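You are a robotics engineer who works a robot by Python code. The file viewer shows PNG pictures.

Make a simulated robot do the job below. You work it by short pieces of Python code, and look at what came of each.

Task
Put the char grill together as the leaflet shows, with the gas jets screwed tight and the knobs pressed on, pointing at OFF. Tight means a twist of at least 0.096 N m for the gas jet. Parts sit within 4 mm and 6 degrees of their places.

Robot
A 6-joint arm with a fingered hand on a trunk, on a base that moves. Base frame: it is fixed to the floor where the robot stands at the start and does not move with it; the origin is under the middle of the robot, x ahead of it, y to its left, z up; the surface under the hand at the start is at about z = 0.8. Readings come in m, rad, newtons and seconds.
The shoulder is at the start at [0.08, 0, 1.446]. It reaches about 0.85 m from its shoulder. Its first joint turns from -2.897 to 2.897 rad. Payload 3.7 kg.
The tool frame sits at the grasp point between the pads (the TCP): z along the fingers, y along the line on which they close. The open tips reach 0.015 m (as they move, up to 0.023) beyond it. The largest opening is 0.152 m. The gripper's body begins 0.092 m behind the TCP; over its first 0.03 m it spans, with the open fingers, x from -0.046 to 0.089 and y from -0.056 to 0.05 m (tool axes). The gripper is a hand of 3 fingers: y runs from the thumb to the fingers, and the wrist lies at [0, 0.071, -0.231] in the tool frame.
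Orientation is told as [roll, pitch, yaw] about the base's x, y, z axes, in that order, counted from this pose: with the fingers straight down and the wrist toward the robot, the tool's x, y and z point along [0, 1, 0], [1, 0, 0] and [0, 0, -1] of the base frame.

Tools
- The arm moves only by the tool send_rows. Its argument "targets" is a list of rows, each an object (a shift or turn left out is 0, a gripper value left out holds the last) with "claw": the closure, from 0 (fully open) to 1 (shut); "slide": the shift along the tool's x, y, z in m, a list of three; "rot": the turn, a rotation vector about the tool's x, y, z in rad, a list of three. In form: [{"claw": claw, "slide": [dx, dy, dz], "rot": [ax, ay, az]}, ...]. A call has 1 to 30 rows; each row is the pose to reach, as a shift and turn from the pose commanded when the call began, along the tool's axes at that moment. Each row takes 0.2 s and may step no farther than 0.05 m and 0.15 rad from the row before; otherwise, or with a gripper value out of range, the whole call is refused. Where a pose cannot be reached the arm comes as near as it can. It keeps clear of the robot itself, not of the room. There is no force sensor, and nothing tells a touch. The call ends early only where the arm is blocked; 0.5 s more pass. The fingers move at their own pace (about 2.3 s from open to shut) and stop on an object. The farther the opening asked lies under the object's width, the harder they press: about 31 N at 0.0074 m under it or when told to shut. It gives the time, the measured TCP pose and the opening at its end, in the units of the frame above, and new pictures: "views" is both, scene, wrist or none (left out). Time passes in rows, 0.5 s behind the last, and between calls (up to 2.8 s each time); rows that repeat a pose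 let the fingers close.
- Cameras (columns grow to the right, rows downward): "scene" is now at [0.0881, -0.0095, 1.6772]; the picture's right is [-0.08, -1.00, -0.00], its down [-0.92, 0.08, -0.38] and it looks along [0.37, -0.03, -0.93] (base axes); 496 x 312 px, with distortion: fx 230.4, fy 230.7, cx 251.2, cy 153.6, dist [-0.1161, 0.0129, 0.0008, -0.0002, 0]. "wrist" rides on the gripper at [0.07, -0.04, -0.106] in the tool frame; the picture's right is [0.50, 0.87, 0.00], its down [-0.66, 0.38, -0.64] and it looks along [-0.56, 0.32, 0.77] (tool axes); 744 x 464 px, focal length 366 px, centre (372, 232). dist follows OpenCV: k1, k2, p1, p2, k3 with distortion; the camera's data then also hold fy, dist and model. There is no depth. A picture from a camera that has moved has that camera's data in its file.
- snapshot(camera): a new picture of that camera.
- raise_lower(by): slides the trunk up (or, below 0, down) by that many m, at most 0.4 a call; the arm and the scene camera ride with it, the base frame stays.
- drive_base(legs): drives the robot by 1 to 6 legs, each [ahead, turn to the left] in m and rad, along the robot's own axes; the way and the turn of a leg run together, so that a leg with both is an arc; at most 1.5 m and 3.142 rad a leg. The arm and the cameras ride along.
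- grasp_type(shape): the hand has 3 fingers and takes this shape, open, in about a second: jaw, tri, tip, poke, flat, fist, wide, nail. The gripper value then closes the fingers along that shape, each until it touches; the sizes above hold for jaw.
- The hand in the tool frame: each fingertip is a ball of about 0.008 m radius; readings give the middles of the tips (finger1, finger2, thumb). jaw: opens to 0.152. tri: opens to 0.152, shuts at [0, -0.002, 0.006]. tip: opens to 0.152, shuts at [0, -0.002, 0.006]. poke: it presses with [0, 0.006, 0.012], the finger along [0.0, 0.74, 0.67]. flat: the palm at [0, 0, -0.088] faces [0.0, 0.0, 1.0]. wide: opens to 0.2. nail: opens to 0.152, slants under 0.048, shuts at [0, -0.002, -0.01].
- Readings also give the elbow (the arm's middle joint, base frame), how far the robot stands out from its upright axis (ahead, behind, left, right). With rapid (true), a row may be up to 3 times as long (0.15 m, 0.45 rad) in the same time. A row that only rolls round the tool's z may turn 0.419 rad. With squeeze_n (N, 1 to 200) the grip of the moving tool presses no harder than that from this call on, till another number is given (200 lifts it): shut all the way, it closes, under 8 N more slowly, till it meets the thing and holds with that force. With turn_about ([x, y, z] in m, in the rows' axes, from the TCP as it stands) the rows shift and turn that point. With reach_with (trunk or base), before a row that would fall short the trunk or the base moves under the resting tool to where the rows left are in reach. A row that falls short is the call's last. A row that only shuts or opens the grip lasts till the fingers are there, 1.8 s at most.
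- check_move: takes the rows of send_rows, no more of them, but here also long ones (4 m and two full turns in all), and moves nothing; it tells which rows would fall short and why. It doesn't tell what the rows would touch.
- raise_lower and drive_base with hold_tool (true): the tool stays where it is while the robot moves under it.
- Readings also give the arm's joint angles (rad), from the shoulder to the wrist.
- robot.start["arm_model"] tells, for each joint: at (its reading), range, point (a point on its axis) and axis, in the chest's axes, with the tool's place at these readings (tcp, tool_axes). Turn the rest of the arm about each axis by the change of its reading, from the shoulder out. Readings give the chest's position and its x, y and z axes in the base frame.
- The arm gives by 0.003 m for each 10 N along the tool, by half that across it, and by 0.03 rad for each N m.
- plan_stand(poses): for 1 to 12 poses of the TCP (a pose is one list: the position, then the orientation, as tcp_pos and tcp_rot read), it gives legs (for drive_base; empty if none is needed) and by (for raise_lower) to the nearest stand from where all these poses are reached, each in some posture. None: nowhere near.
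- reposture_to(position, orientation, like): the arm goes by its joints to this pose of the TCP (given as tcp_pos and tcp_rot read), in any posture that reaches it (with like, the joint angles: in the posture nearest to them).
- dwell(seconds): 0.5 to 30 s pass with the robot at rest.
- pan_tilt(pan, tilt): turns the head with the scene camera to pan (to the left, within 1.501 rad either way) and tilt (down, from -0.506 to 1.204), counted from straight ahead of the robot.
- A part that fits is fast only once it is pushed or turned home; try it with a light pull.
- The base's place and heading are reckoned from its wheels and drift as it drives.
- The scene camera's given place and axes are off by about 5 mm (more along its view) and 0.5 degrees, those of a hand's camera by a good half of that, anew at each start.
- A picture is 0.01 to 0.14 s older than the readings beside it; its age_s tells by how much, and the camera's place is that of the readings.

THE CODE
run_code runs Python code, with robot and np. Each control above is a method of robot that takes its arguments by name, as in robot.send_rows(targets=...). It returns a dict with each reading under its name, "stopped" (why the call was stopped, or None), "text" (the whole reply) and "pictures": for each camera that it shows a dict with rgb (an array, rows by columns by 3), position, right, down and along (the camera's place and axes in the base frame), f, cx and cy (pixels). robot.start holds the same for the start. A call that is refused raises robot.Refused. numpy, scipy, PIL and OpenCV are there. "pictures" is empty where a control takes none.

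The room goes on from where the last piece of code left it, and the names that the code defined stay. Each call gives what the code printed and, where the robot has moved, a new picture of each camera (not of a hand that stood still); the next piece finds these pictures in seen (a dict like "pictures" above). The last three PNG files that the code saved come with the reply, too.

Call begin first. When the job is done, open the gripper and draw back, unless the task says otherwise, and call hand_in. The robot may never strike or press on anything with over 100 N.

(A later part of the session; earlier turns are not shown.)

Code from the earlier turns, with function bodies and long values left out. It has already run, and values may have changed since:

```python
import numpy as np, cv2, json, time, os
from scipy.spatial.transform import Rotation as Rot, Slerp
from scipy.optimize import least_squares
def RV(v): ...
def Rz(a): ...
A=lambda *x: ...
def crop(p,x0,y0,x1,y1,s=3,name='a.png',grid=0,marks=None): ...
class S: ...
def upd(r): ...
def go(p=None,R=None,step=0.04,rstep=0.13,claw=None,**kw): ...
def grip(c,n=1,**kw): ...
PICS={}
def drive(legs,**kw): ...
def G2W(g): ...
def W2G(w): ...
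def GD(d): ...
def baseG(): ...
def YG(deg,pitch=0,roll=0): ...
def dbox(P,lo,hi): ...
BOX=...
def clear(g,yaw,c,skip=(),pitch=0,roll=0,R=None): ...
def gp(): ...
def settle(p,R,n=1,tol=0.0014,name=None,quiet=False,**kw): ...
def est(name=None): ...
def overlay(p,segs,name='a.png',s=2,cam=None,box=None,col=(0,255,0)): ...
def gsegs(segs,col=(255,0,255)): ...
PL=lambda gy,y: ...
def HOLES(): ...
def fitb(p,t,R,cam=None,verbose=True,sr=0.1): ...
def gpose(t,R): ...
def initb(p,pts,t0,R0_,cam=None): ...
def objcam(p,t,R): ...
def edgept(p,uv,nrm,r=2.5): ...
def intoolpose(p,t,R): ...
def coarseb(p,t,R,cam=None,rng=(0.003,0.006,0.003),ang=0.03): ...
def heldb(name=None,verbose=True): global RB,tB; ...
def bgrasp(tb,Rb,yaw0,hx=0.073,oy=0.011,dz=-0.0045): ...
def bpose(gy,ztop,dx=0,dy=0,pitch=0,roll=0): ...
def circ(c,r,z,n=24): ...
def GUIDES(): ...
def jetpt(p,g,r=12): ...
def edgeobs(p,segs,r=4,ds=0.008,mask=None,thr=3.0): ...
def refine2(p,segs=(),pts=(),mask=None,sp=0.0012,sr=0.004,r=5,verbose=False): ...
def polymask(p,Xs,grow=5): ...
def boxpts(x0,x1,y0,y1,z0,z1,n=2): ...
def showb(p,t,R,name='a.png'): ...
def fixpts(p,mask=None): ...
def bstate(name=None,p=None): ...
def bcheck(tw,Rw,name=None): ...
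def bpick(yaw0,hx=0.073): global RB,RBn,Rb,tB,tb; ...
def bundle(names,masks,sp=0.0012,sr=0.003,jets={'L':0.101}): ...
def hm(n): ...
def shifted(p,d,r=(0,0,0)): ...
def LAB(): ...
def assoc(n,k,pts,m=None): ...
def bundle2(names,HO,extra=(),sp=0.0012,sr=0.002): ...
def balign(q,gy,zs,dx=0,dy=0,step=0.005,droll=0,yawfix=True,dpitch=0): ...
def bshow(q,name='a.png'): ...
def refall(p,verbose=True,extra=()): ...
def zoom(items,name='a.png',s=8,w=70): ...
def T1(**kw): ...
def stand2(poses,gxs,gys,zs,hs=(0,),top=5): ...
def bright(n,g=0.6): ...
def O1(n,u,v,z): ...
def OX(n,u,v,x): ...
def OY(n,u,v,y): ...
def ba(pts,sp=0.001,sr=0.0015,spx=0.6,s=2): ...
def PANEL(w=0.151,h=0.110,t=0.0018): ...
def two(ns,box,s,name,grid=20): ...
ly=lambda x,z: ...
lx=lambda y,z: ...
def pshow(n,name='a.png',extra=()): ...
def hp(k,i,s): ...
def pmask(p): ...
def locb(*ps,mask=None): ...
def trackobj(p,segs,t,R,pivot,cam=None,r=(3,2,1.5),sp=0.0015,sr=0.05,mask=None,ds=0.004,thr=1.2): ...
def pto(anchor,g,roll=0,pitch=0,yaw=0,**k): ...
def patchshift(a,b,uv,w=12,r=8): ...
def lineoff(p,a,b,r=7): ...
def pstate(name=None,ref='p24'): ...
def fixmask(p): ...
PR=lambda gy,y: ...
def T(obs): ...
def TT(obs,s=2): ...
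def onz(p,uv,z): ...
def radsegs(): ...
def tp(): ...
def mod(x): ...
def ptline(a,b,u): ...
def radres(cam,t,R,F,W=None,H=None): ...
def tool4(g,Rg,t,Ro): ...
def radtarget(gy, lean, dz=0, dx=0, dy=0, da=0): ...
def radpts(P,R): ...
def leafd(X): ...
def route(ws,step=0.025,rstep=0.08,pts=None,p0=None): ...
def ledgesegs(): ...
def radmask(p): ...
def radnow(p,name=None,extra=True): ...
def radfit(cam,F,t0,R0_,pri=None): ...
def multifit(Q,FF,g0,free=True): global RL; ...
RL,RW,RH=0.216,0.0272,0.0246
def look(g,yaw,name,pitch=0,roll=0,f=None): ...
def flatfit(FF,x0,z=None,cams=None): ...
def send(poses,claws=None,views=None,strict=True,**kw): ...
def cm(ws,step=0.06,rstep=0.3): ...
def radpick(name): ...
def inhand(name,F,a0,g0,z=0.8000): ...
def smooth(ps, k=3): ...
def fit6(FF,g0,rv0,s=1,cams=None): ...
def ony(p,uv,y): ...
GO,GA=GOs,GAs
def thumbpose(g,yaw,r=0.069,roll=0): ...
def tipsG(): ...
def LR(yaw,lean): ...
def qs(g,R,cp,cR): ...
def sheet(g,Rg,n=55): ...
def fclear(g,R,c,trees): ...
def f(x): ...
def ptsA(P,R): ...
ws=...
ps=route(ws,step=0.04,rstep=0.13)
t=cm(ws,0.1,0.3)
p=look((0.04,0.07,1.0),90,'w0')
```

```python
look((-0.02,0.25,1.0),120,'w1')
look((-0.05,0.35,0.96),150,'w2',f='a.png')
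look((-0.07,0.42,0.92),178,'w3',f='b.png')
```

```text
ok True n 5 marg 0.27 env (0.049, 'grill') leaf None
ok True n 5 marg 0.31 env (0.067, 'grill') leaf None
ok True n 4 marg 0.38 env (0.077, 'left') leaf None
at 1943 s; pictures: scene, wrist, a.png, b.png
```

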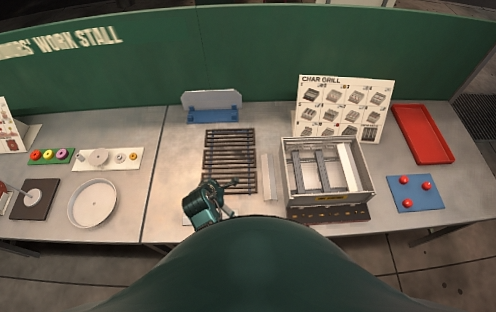

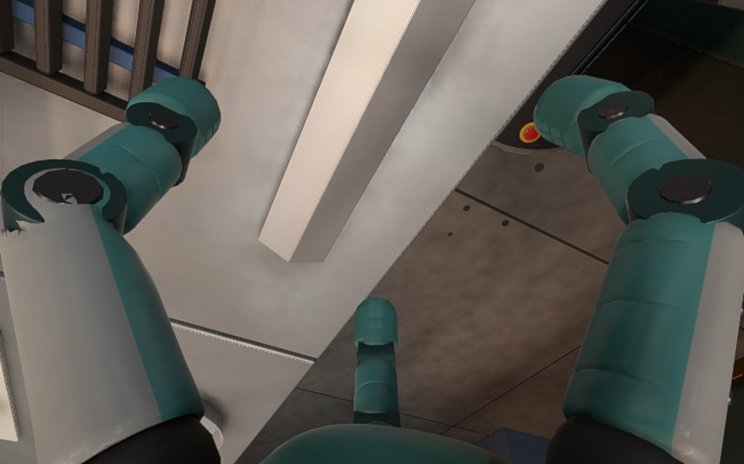

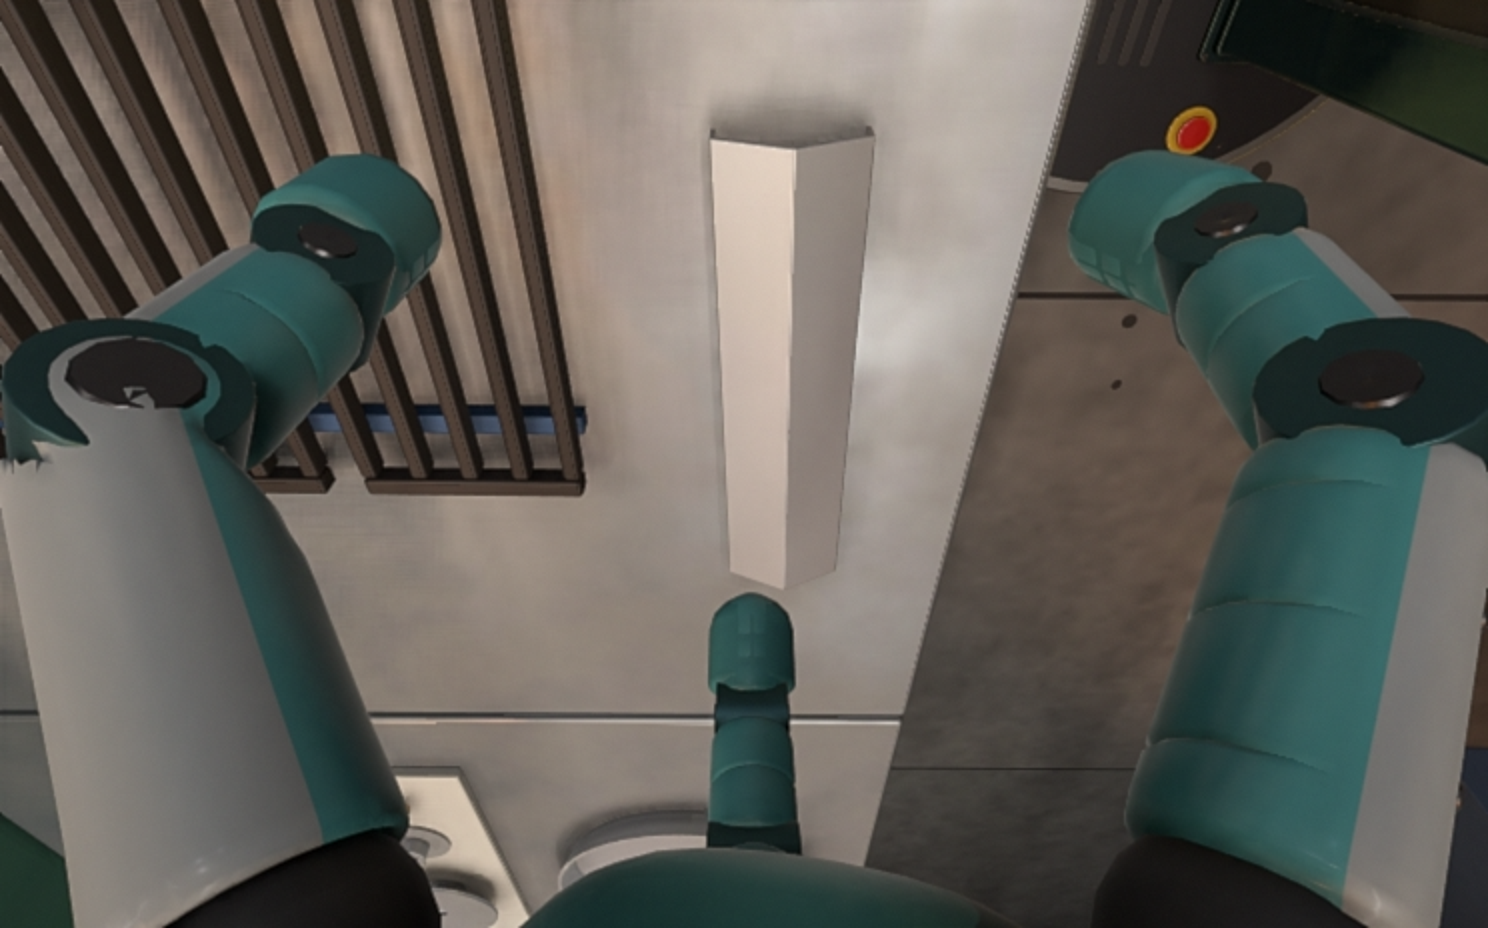

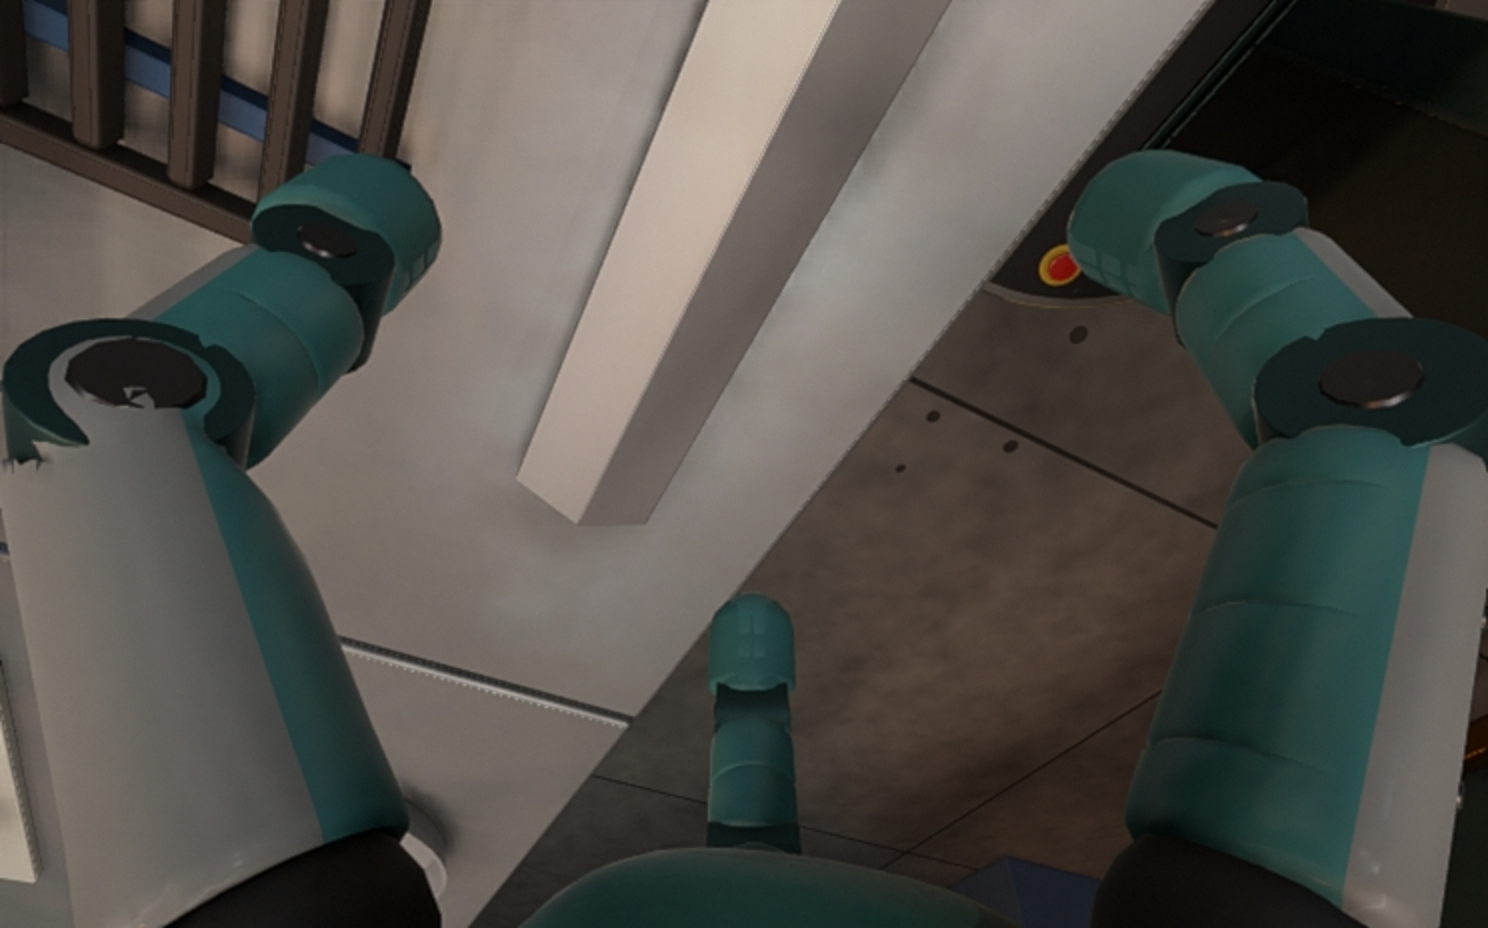

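```python
x2=flatfit({'w2':[('r',-1,(797,150)),('m',-1,(711,138)),('l',-1,(875,136)),('r',1,(784,589)),('m',1,(729,571)),('l',1,(835,570))],'w3':[('r',1,(578,525)),('m',1,(516,480)),('l',1,(648,523)),('m',0,(711,0)),('r',0,(838,0)),('l',0,(953,0))]},(-0.075,0.445,np.pi/2))
g2=A(x2[0],x2[1],0.8003);a2=np.degrees(x2[2]);yaw=90+a2
gt=g2+Rz(np.radians(a2))@A(0,0.012,0.0143)
grip(0.36)
p=settle(G2W(gt+A(0,0,0.03)),YG(yaw),name='w4')
go(S.pc+A(0,0,-0.024),step=0.01);go(S.pc+A(0,0,-0.005),step=0.003);print(W2G(S.pc),gp())
grip(0.44,n=2);go(S.pc+A(0,0,-0.003),step=0.003);print(tp(),W2G(S.pc),gp())
grip(1.0,n=1,squeeze_n=10)
for i in range(2): upd(robot.dwell(seconds=1.5));print(10,tp(),gp())
est('w5')
grip(1.0,n=1,squeeze_n=15)
for i in range(2): upd(robot.dwell(seconds=1.5));print(15,tp(),gp())
est('w6')
two(['w5','w6'],(100,0,644,400),1.8,'a.png')
```

```text
centre [-69.  450.7 801.4] ang 91.25 res [-0.9 -0.5  0.4  0.3  0.  -0.2  0.   0.4  1.1  0.3  0.1  0.3 -0.2 -0.6  0.5 -0.4 -1.2  0.2  0.1 -1.   0.6  0.1]
settle 1 err mm [-1.4  0.3  1.2] rot [-0.004  0.001 -0.003]
[-0.081   0.4505  0.8156] [-81.9 449.6 816.1]
([[45.3, 25.6, 5.4], [-46.3, 25.9, 6.2], [0.6, -50.7, 5.7]], 87.1) [-0.081   0.4505  0.8126] [-81.7 451.5 815.3]
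10 ([[32.2, 17.8, 5.4], [-31.8, 19.3, 4.2], [0.3, -48.9, 6.7]], 71.0) [-81.2 451.  815.9]
10 ([[32.2, 17.8, 5.4], [-31.8, 19.3, 4.2], [0.3, -48.9, 6.7]], 71.3) [-81.2 451.  815.9]
15 ([[30.8, 18.3, 5.2], [-32.4, 17.9, 5.1], [0.3, -48.9, 6.7]], 70.8) [-81.3 451.1 815.6]
15 ([[30.8, 18.3, 5.2], [-32.4, 17.9, 5.1], [0.3, -48.9, 6.7]], 70.8) [-81.3 451.1 815.6]
at 1958 s; pictures: scene, wrist, a.png
```

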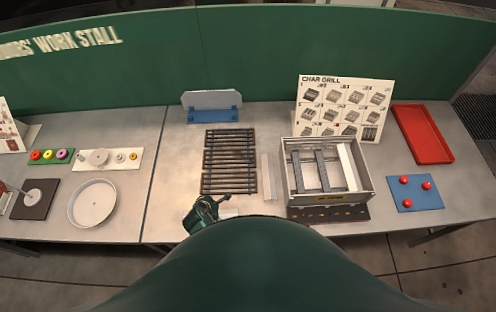

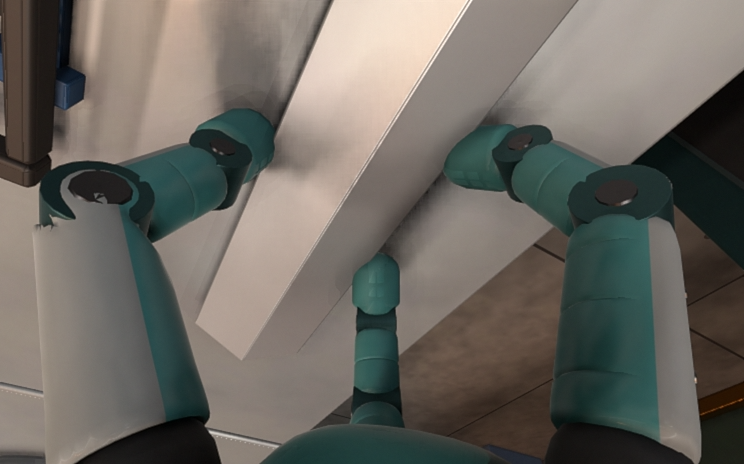

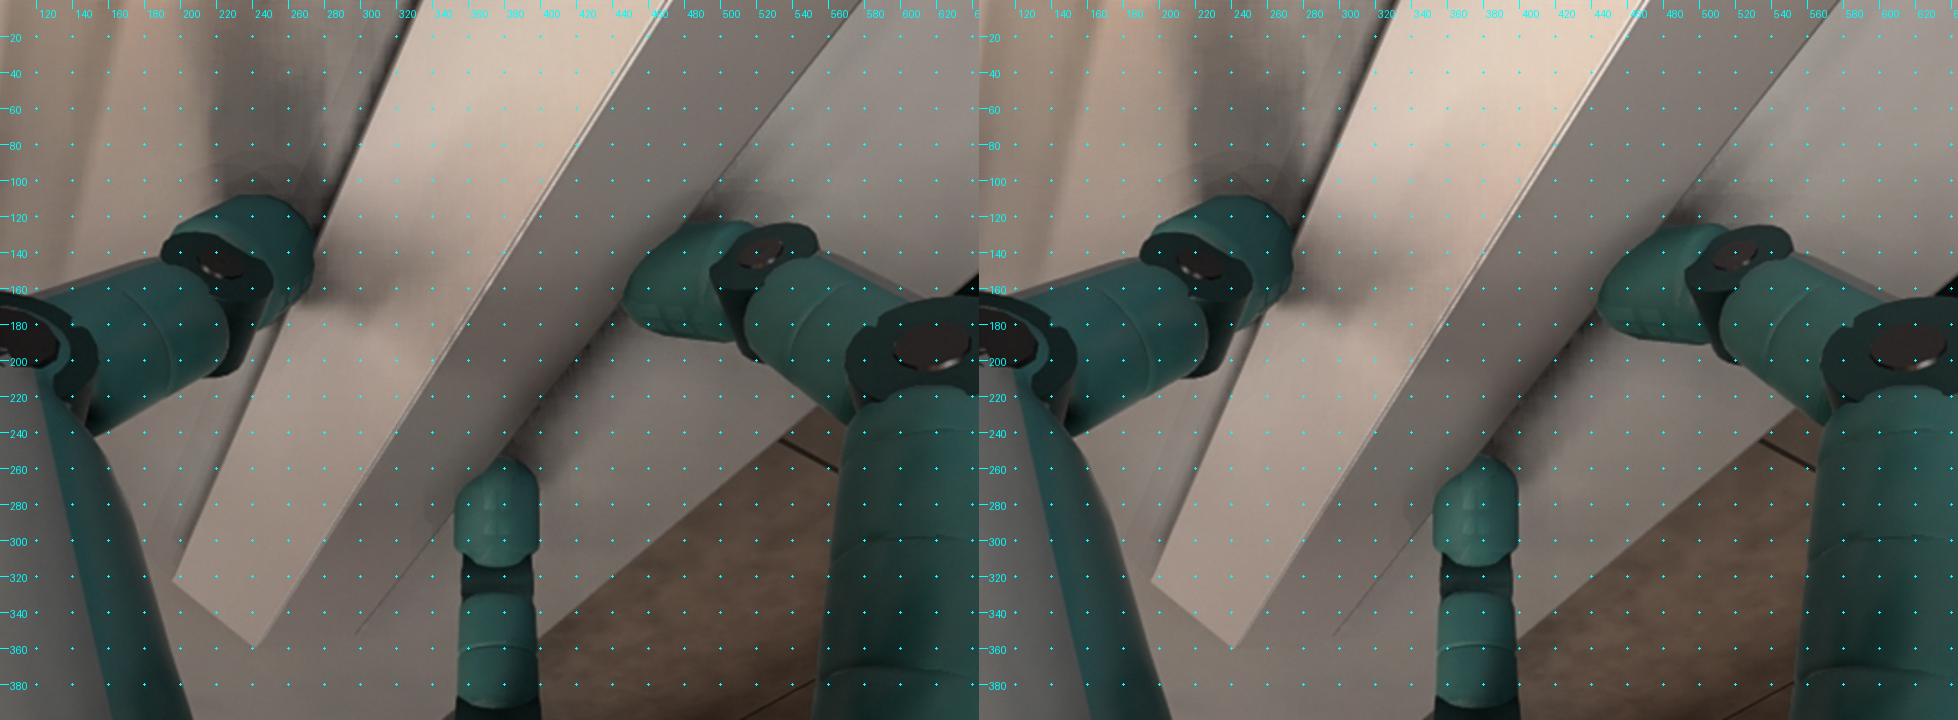

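```python
def endpt(p,ref,uv=(241,352)): return tuple(float(x) for x in patchshift(ref,p,uv))
def agit(n=1,amp=0.02,rot=0.12):
    p0,R0_=S.pc.copy(),S.Rc.copy();seq=[]
    for d,a in(((1,0),-1),((1,1),-2),((0,1),-3),((-1,0),-2),((-1,-1),-1),((0,-1),0),((1,0),-1),((0,0),0)):
        seq.append((p0+GD((d[0]*amp*0.7,d[1]*amp,0)),Rz(a*rot*0.6)@R0_))
    send(seq*n)
go(S.pc+A(0,0,0.012),step=0.002);ref=est('w7');print(tp(),gp(),endpt(ref,PICS['w6']))
for i in range(4):
    agit(2);p=est('w8');print(S.t,tp(),endpt(p,ref),endpt(p,ref,(465,15)))
    if S.w<0.064: break
```

```text
([[30.8, 18.3, 5.2], [-32.4, 17.9, 5.1], [0.3, -48.9, 6.7]], 70.3) [-81.5 449.3 824.5] (0.0, 0.25, 0.99)
Traceback (most recent call last):
  File "code298", line 9, in <module>
    agit(2);p=est('w8');print(S.t,tp(),endpt(p,ref),endpt(p,ref,(465,15)))
                                                    ~~~~~^^^^^^^^^^^^^^^^
  File "code298", line 1, in endpt
    def endpt(p,ref,uv=(241,352)): return tuple(float(x) for x in patchshift(ref,p,uv))
                                                                  ~~~~~~~~~~^^^^^^^^^^
  File "code209", line 3, in patchshift
    T=cv2.resize(ga[v-w:v+w+1,u-w:u+w+1],None,fx=s,fy=s,interpolation=cv2.INTER_CUBIC);W=cv2.resize(gb[v-w-r:v+w+r+1,u-w-r:u+w+r+1],None,fx=s,fy=s,interpolation=cv2.INTER_CUBIC)
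                                                                                         ~~~~~~~~~~^^^^^^^^^^^^^^^^^^^^^^^^^^^^^^^^^^^^^^^^^^^^^^^^^^^^^^^^^^^^^^^^^^^^^^^^^^^^^^
cv2.error: OpenCV(4.12.0) /io/opencv/modules/imgproc/src/resize.cpp:4208: error: (-215:Assertion failed) !ssize.empty() in function 'resize'
at 1964 s; pictures: scene, wrist
```

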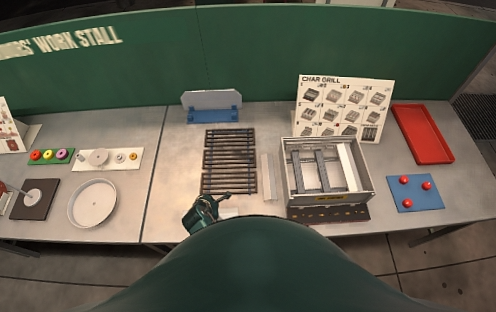

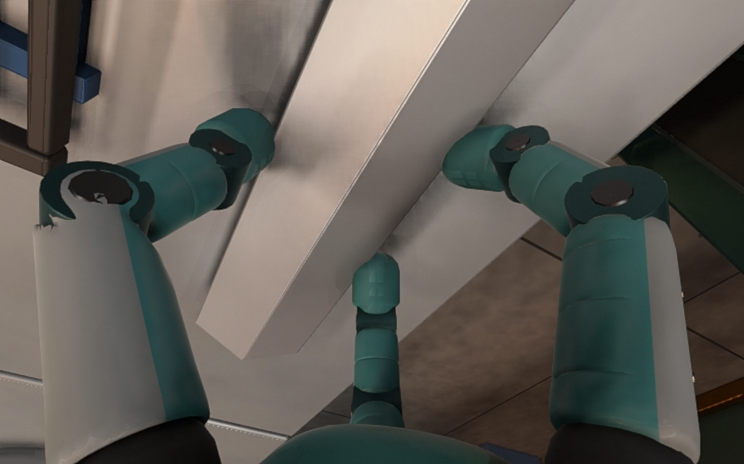

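```python
def edges(p):
    # columns of the three long edges at rows 10 and 250: a compact slip gauge
    g=cv2.GaussianBlur(p['rgb'].astype(np.float32).mean(2),(0,0),0.8);out=[]
    for v,u0,u1 in((6,305,350),(6,550,595),(90,475,520)):
        r=g[v,u0:u1];d=np.abs(np.gradient(r));k=int(d.argmax());w=d[max(k-2,0):k+3];out.append(round(float(u0+(np.arange(max(k-2,0),max(k-2,0)+len(w))*w).sum()/w.sum()),1))
    return out
print(edges(ref));print(S.t,tp(),endpt(p,ref),edges(p))
for i in range(4):
    agit(2);p=est('w8');print(S.t,tp(),endpt(p,ref),edges(p))
    if S.w<0.064: break
```

```text
[329.8, 571.1, 504.8]
1963.8 ([[30.8, 18.3, 5.2], [-32.4, 17.9, 5.1], [0.3, -48.9, 6.7]], 70.2) (0.25, -0.5, 1.0) [329.6, 570.3, 503.9]
1967.5 ([[29.7, 17.8, 5.1], [-31.0, 17.5, 5.0], [0.3, -48.9, 6.7]], 70.0) (0.25, -0.75, 0.99) [328.8, 569.3, 503.9]
1971.4 ([[29.7, 16.9, 5.7], [-31.0, 17.5, 5.0], [0.3, -48.9, 6.7]], 70.0) (0.25, -0.75, 0.99) [328.6, 568.3, 502.7]
1975.1 ([[29.7, 16.9, 5.7], [-31.0, 17.5, 5.0], [0.3, -48.9, 6.7]], 70.0) (0.5, -1.5, 0.99) [327.9, 568.2, 502.7]
1978.9 ([[29.7, 16.9, 5.7], [-31.0, 17.5, 5.0], [0.3, -48.9, 6.7]], 70.0) (0.5, -2.25, 0.99) [327.0, 568.2, 501.7]
at 1979 s; pictures: scene, wrist
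```

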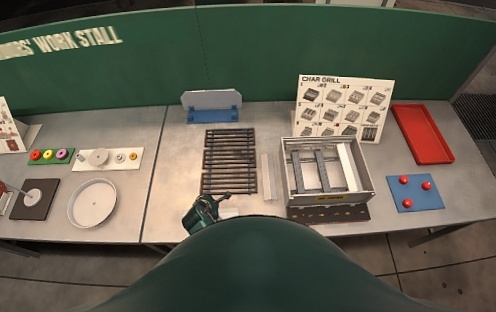

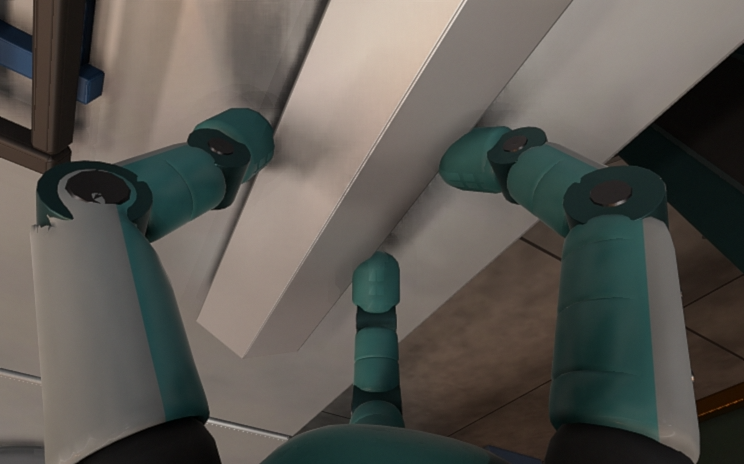

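```python
for i in range(6):
    agit(2);p=est('w8');print(S.t,tp(),endpt(p,ref),edges(p))
    if S.w<0.064: grip(0.36);break
```

```text
1982.7 ([[29.6, 16.5, 5.0], [-31.0, 17.5, 5.0], [0.3, -48.9, 6.7]], 69.4) (0.25, -1.75, 0.99) [326.8, 566.3, 500.6]
1986.6 ([[29.6, 16.5, 5.0], [-30.1, 17.0, 5.1], [0.3, -48.9, 6.7]], 69.4) (0.25, -3.25, 0.99) [326.1, 567.2, 499.2]
1990.4 ([[29.6, 16.5, 5.0], [-30.1, 17.0, 5.1], [0.3, -48.9, 6.7]], 69.3) (0.5, -3.75, 0.99) [325.8, 566.2, 500.7]
1994.3 ([[29.6, 16.5, 5.0], [-30.1, 17.0, 5.1], [0.8, -49.4, 6.2]], 69.5) (0.25, -4.0, 0.99) [325.6, 565.7, 497.9]
1998.1 ([[29.6, 16.5, 5.0], [-30.1, 17.0, 5.1], [0.8, -49.4, 6.2]], 69.4) (0.5, -4.25, 1.0) [325.0, 564.3, 497.0]
2001.8 ([[29.2, 15.8, 4.6], [-30.1, 17.0, 5.1], [0.8, -49.4, 6.2]], 69.4) (1.25, -5.5, 0.99) [325.0, 563.8, 496.1]
at 2002 s; pictures: scene, wrist
```

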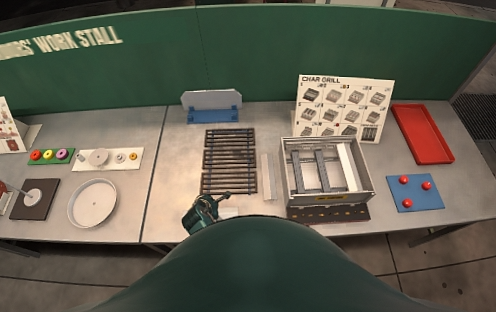

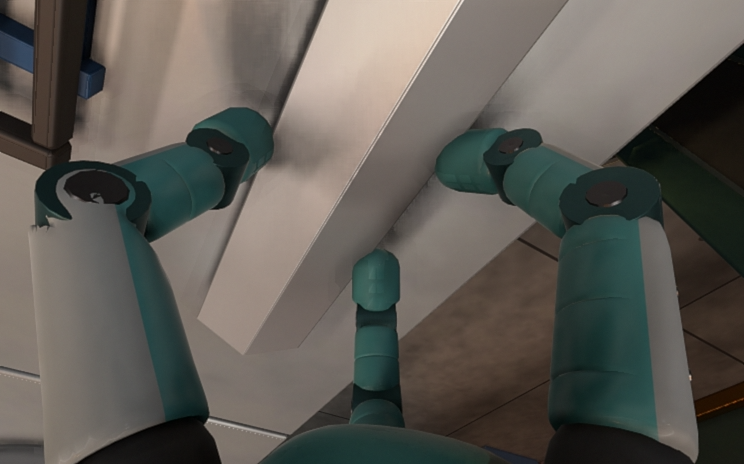

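```python
go(S.pc+A(0,0,-0.0075),step=0.003);grip(0.36,n=2);go(S.pc+GD((0.004,0,0.001)));print(W2G(S.pc),gp())
p=est('w9')
def radgrip(name,zc):
    g=W2G(S.pc);go(G2W((g[0],g[1],zc)),step=0.003)
    grip(0.44,n=2);go(S.pc+A(0,0,-0.0035),step=0.003);print(tp(),W2G(S.pc),gp())
    grip(1.0,n=1,squeeze_n=10);upd(robot.dwell(seconds=2))
    grip(1.0,n=1,squeeze_n=15);upd(robot.dwell(seconds=1));print(tp(),gp())
    p0=est(name+'0')
    go(S.pc+A(0,0,0.013),step=0.002);p=est(name+'1');print(tp(),gp(),endpt(p,p0),edges(p0),edges(p),'vs good',endpt(p,PICS['w7']))
    zoom([(name+'1',(241,355)),(name+'1',(195,320)),(name+'1',(297,350)),(name+'1',(470,0)),(name+'1',(331,0)),(name+'1',(576,0))],'a.png',s=8,w=40)
radgrip('w10_',0.8156)
```

```text
[-0.077   0.4505  0.8181] [-77.4 450.  817.1]
([[46.1, 25.9, 5.8], [-45.4, 26.1, 6.2], [0.1, -51.0, 6.2]], 86.6) [-0.077   0.4505  0.8121] [-78.2 450.3 816.3]
([[31.9, 18.2, 4.7], [-33.1, 18.1, 5.1], [-0.1, -47.8, 6.6]], 71.3) [-78.2 451.1 813.4]
([[31.9, 18.2, 4.7], [-33.1, 18.1, 5.1], [-0.1, -47.8, 6.6]], 71.3) [-77.2 448.2 825.5] (-0.25, -0.75, 0.99) [332.1, 575.3, 508.9] [331.9, 575.1, 508.1] vs good (0.75, -0.25, 0.99)
at 2014 s; pictures: scene, wrist, a.png
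```

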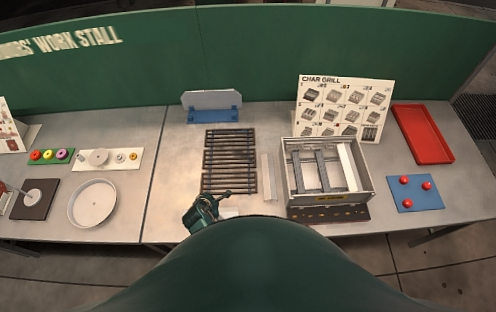

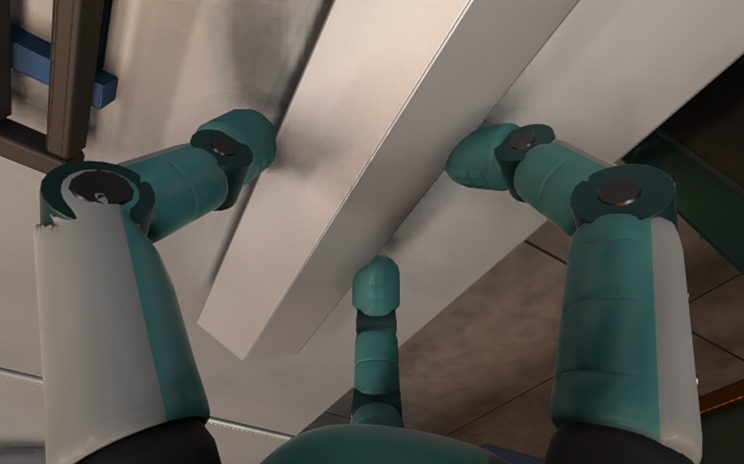

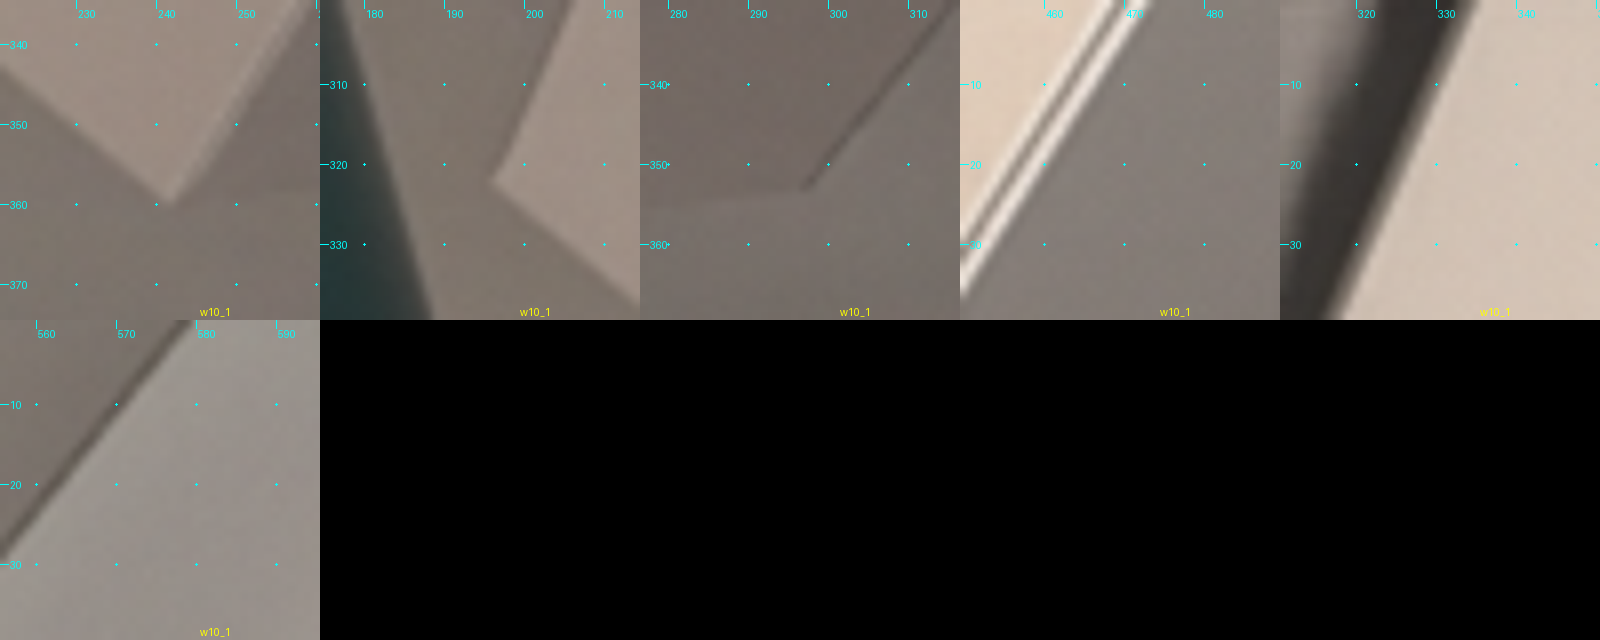

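```python
F=[('r',-1,(241.5,360.5)),('l',-1,(195.8,323)),('m',-1,(297,354)),('r',0,(472,0)),('l',0,(335,0)),('m',0,(578.5,0))]
pz=PICS['w10_0'];zt=pz['tp'][2]-0.0147
tt,tRo=inhand('w10_0',F,-np.pi/2,(-0.063,0.45),zt)
tt[0]=0.0003;tRo=tRo@Rz(np.pi)
ws=[(S.pc+GD((0.005,0,0.03)),S.Rc),(G2W((-0.02,0.43,0.865)),YG(150)),(G2W((0.06,0.36,0.87)),YG(92))]
ps=smooth(route(ws,step=0.025,rstep=0.11));print(cm(ws,0.1,0.4)[:60])
print(min(dbox(np.array([W2G(x) for x in radpts(a,b)]),(-0.01,0.18,0.8),(0.38,0.51,0.826)).min() for a,b in ps))
send(ps);p=est('w11');print(S.t,tp(),endpt(p,PICS['w10_1']),edges(p))
e=endpt(p,PICS['w10_1'])
if S.w>0.069 and edges(p)[0]>327:
    P1,R1=radtarget(0.101,0,dz=0.075);P2,R2=radtarget(0.101,9,dz=0.035,dx=0.0003)
    ws=[(G2W((0.075,0.28,0.978)),YG(90)),(P1,R1),(P2,R2)]
    ps=smooth(route(ws,step=0.025,rstep=0.06));print(min(dbox(np.array([W2G(x) for x in radpts(a,b)]),*BOX['wallL']).min() for a,b in ps))
    send(ps);p=est('w12');print(S.t,tp(),edges(p));q=radnow(p,'a.png')
```

```text
[-0.0637  0.4524 -1.5437] -88.4471399781889 [ 0.2  0.1  0.3  0.3 -0.9 -0.8 -0.4  1.  -0.4] t [-0.0015 -0.0147  0.0148]
ok True n 17 marg 0.36 env (-0.003, 'left') leaf None
every row is in reach
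fingertips at the last pose, as now be
0.017008766905085015
2018.5 ([[30.7, 18.1, 4.4], [-32.4, 19.7, 5.0], [-0.1, -47.8, 6.6]], 70.7) (4.25, 3.0, 0.8) [320.2, 574.2, 507.3]
at 2019 s; pictures: scene, wrist
```

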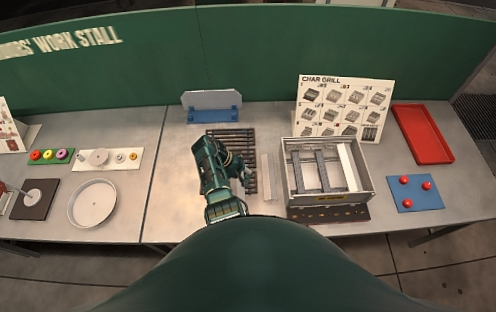

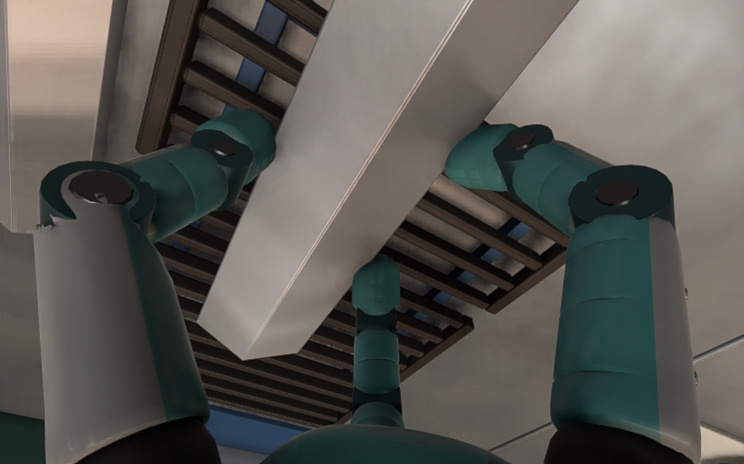

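```python
P1,R1=radtarget(0.101,0,dz=0.075);P2,R2=radtarget(0.101,9,dz=0.035,dx=0.0003)
ws=[(G2W((0.075,0.28,0.978)),YG(90)),(P1,R1),(P2,R2)]
ps=smooth(route(ws,step=0.025,rstep=0.06));print(min(dbox(np.array([W2G(x) for x in radpts(a,b)]),*BOX['wallL']).min() for a,b in ps),min(clear(W2G(a),0,0.57,R=b)[0] for a,b in ps))
send(ps);p=est('w12');print(S.t,tp(),edges(p));q=radnow(p,'a.png')
```

```text
ok True n 16 marg 0.13 env (-0.012, 'grill') leaf None
0.024698527988675115 11.1
2022.7 ([[30.7, 18.1, 4.4], [-32.4, 19.7, 5.0], [-0.1, -47.8, 6.6]], 70.7) [329.3, 572.8, 505.8]
refine2 (6, 0) [0.  0.1 0.4] [-0.02 -0.08 -0.11]
rad centre [ 77.8  99.4 928.4] rot deg [ 9.  -0.2 -0.1] corners [[-30.2, 126.4, 932.2], [-30.2, 72.7, 923.7], [185.8, 126.1, 933.1], [185.8, 72.4, 924.6]]
at 2023 s; pictures: scene, wrist, a.png
```

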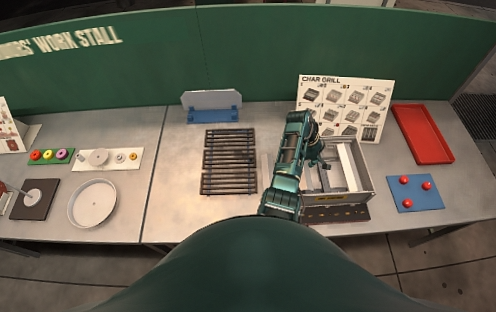

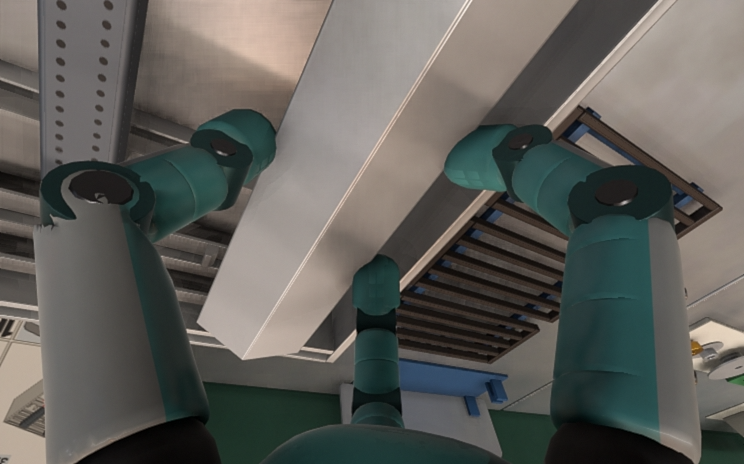

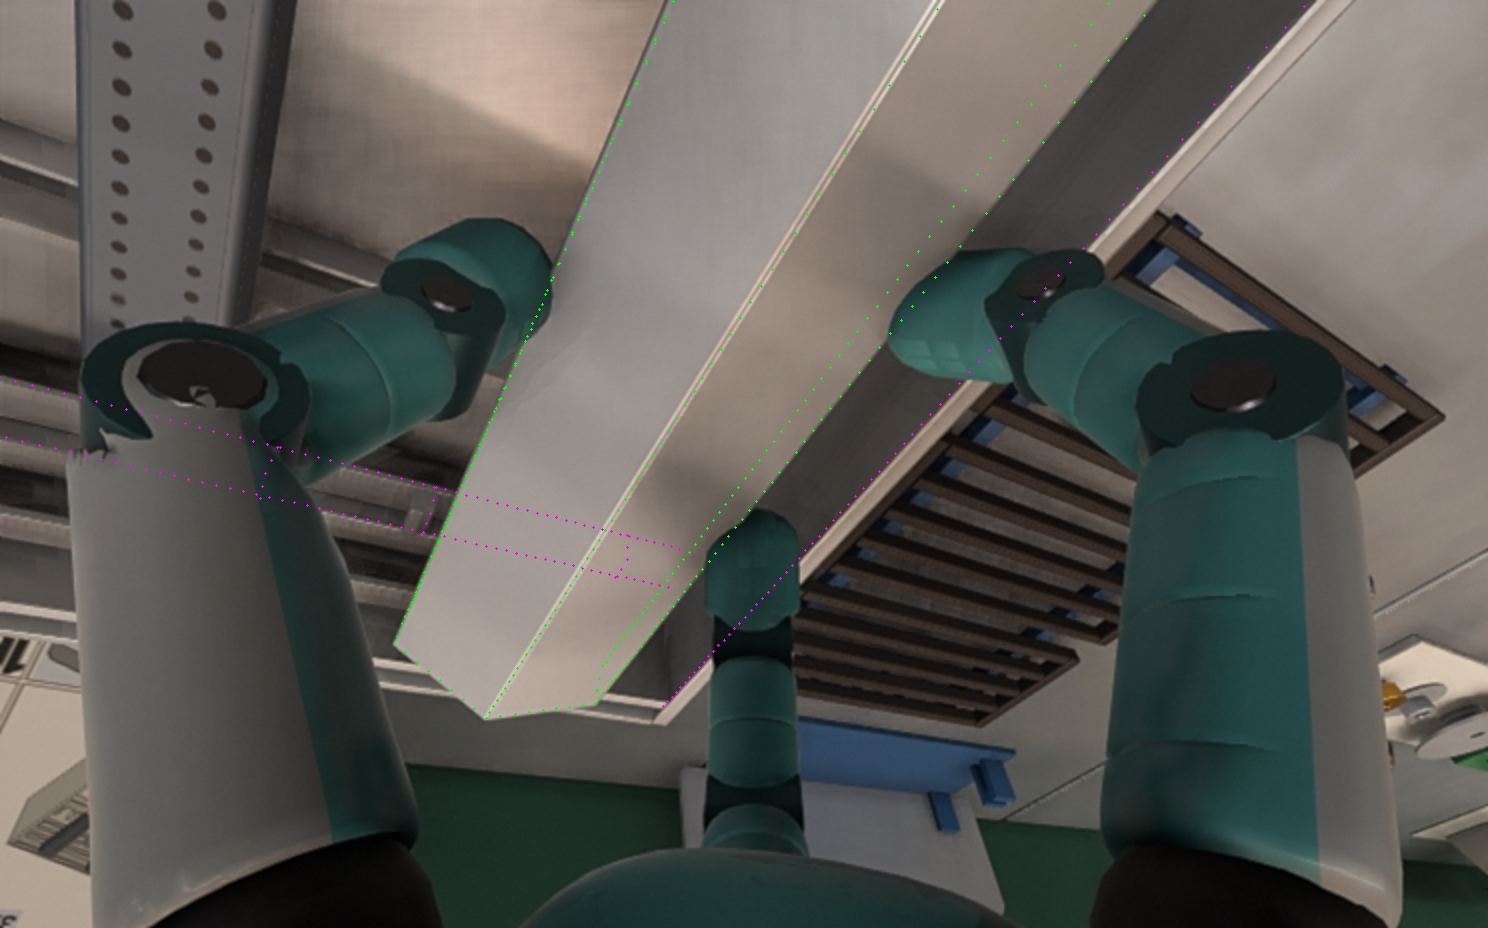

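```python
P,R=radtarget(0.101,9,dz=0.014,dx=0.0005,dy=0.0012)
go(P,R,step=0.008);p=est('w13');q=radnow(p);print(tp(),edges(p))
P,R=radtarget(0.101,9,dz=0.0065,dx=0.0005,dy=0.0012)
go(P,R,step=0.004);p=est('w14');q=radnow(p,'a.png');print(tp(),edges(p),S.pe-S.pc)
```

```text
refine2 (7, 0) [ 0.3 -0.7  0.5] [-0.03 -0.05 -0.05]
rad centre [ 78.3 100.9 908.6] rot deg [ 8.7 -0.5 -0.1] corners [[-29.7, 128.0, 911.8], [-29.7, 74.2, 903.6], [186.3, 127.6, 913.6], [186.3, 73.9, 905.3]]
([[28.3, 15.4, 4.4], [-31.1, 18.2, 4.1], [-0.1, -49.1, 5.9]], 69.5) [329.1, 567.9, 486.0]
refine2 (6, 0) [0.  0.  0.5] [-0.04 -0.09 -0.03]
rad centre [ 77.8 100.8 901.1] rot deg [ 8.8 -0.4 -0.2] corners [[-30.2, 128.1, 904.5], [-30.3, 74.3, 896.2], [185.8, 127.3, 905.9], [185.7, 73.6, 897.6]]
([[26.4, 16.2, 4.0], [-26.8, 16.3, 3.7], [0.3, -49.2, 5.6]], 68.7) [327.3, 551.9, 488.1] [-0.0003 -0.0011  0.0008]
at 2024 s; pictures: scene, wrist, a.png
```

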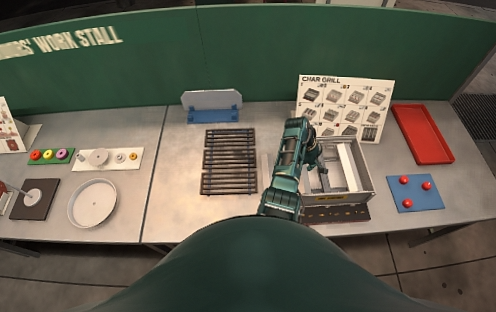

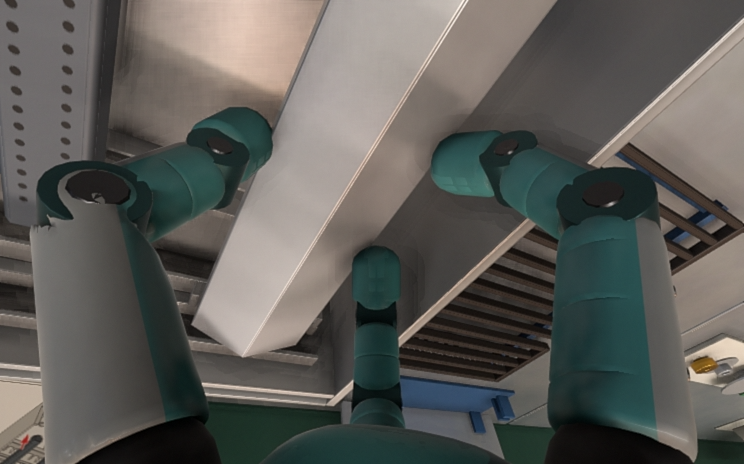

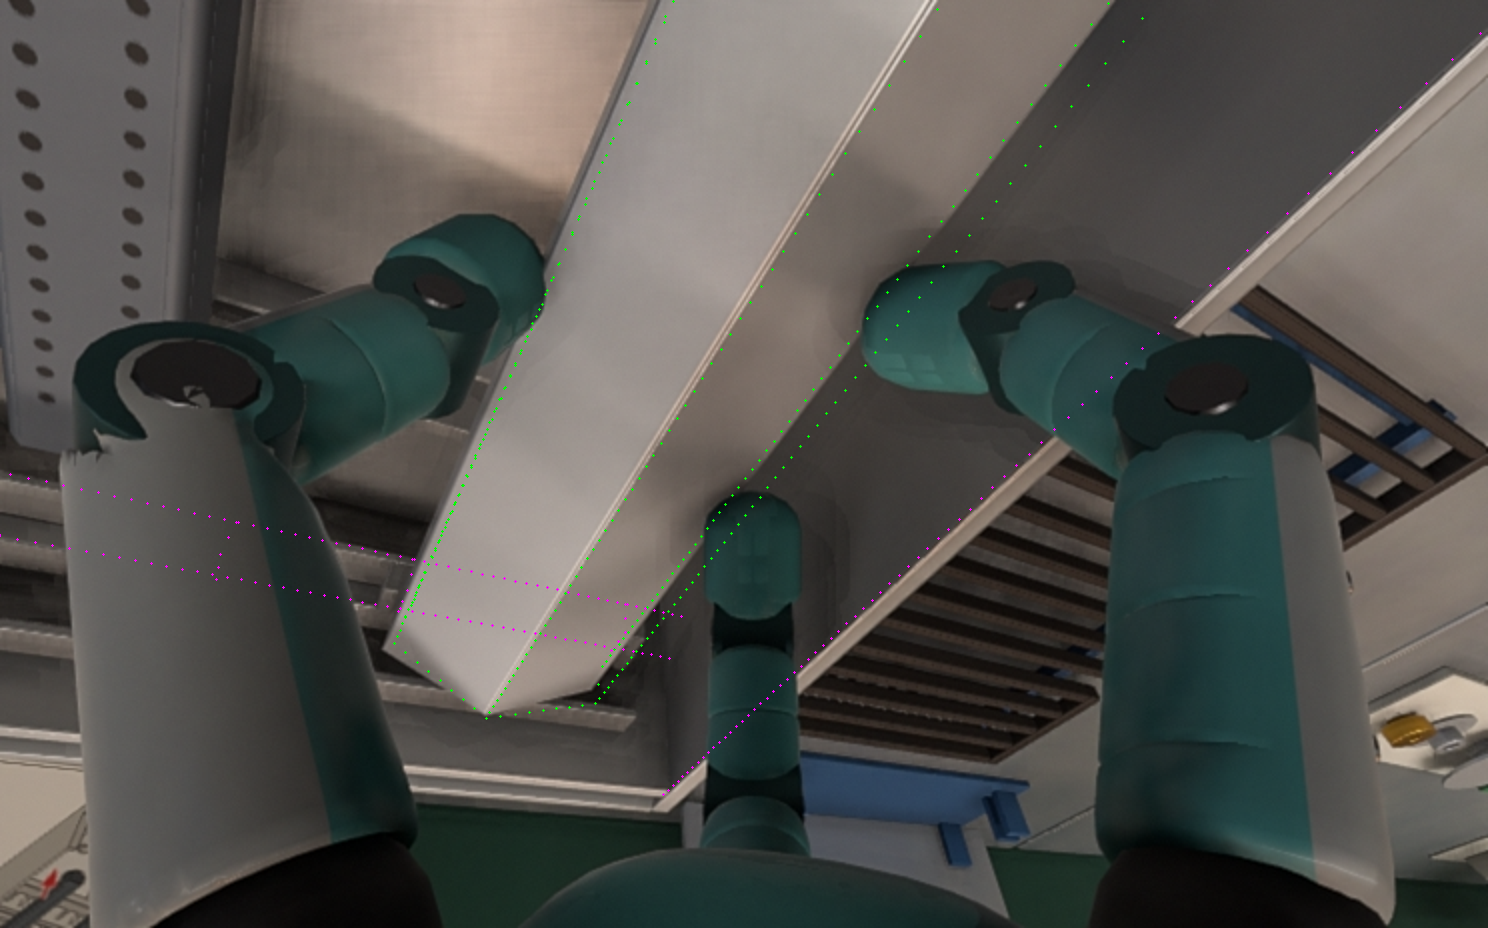

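```python
F=[('r',-1,(485,715)),('l',-1,(383,650)),('m',-1,(593,687)),('r',0,(936,0)),('l',0,(659,0)),('lb',0,(648,0)),('m',0,(1114,0))]
F=[(k,e,A(uv)/2-0.25) for k,e,uv in F]
def radfit2(q,F,spx=0.001):
    t0=q['tp']+q['tR']@tt;R0_=q['tR']@tRo@Rz(np.pi)
    def f(x): return np.r_[radres(q,t0+GD(x[:3]),Rz(GA)@RV(x[3:])@Rz(-GA)@R0_,F),x[0]/spx,x[1:3]/0.01,x[3:]/0.3]
    s=least_squares(f,np.zeros(6),x_scale=0.001);x=s.x;t=t0+GD(x[:3]);R=Rz(GA)@RV(x[3:])@Rz(-GA)@R0_@Rz(np.pi)
    print('fit centre',(W2G(t)*1000).round(1),'rot',np.degrees(Rot.from_matrix(Rz(-GA)@R).as_rotvec()).round(1),'corners',[(W2G(t+R@A(x,y,0))*1000).round(1).tolist() for x in(-RL/2,RL/2) for y in(RW,-RW)],'res',s.fun[:-6].round(1))
radfit2(q,F);radfit2(q,F,0.01)
bright('w14',0.6);crop(PICS['w14b'],160,260,360,400,s=8,name='a.png',grid=20)
```

```text
fit centre [ 77.4  97.7 898.9] rot [ 1.1 -1.  -0.3] corners [[-30.4, 125.6, 897.5], [-30.7, 71.2, 896.4], [185.6, 124.2, 901.3], [185.3, 69.8, 900.3]] res [ 0.8 -0.3  0.1  0.2 -1.   0.2 -0.1 -0.1  0.1  0.1]
fit centre [ 75.8  97.6 899.2] rot [ 1.1 -1.4 -0.5] corners [[-31.9, 125.7, 897.2], [-32.4, 71.3, 896.1], [184.0, 123.9, 902.3], [183.6, 69.5, 901.2]] res [ 0.8 -0.2 -0.3 -0.  -0.5  0.3 -0.  -0.1  0.1  0.1]
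at 2024 s; pictures: a.png
```

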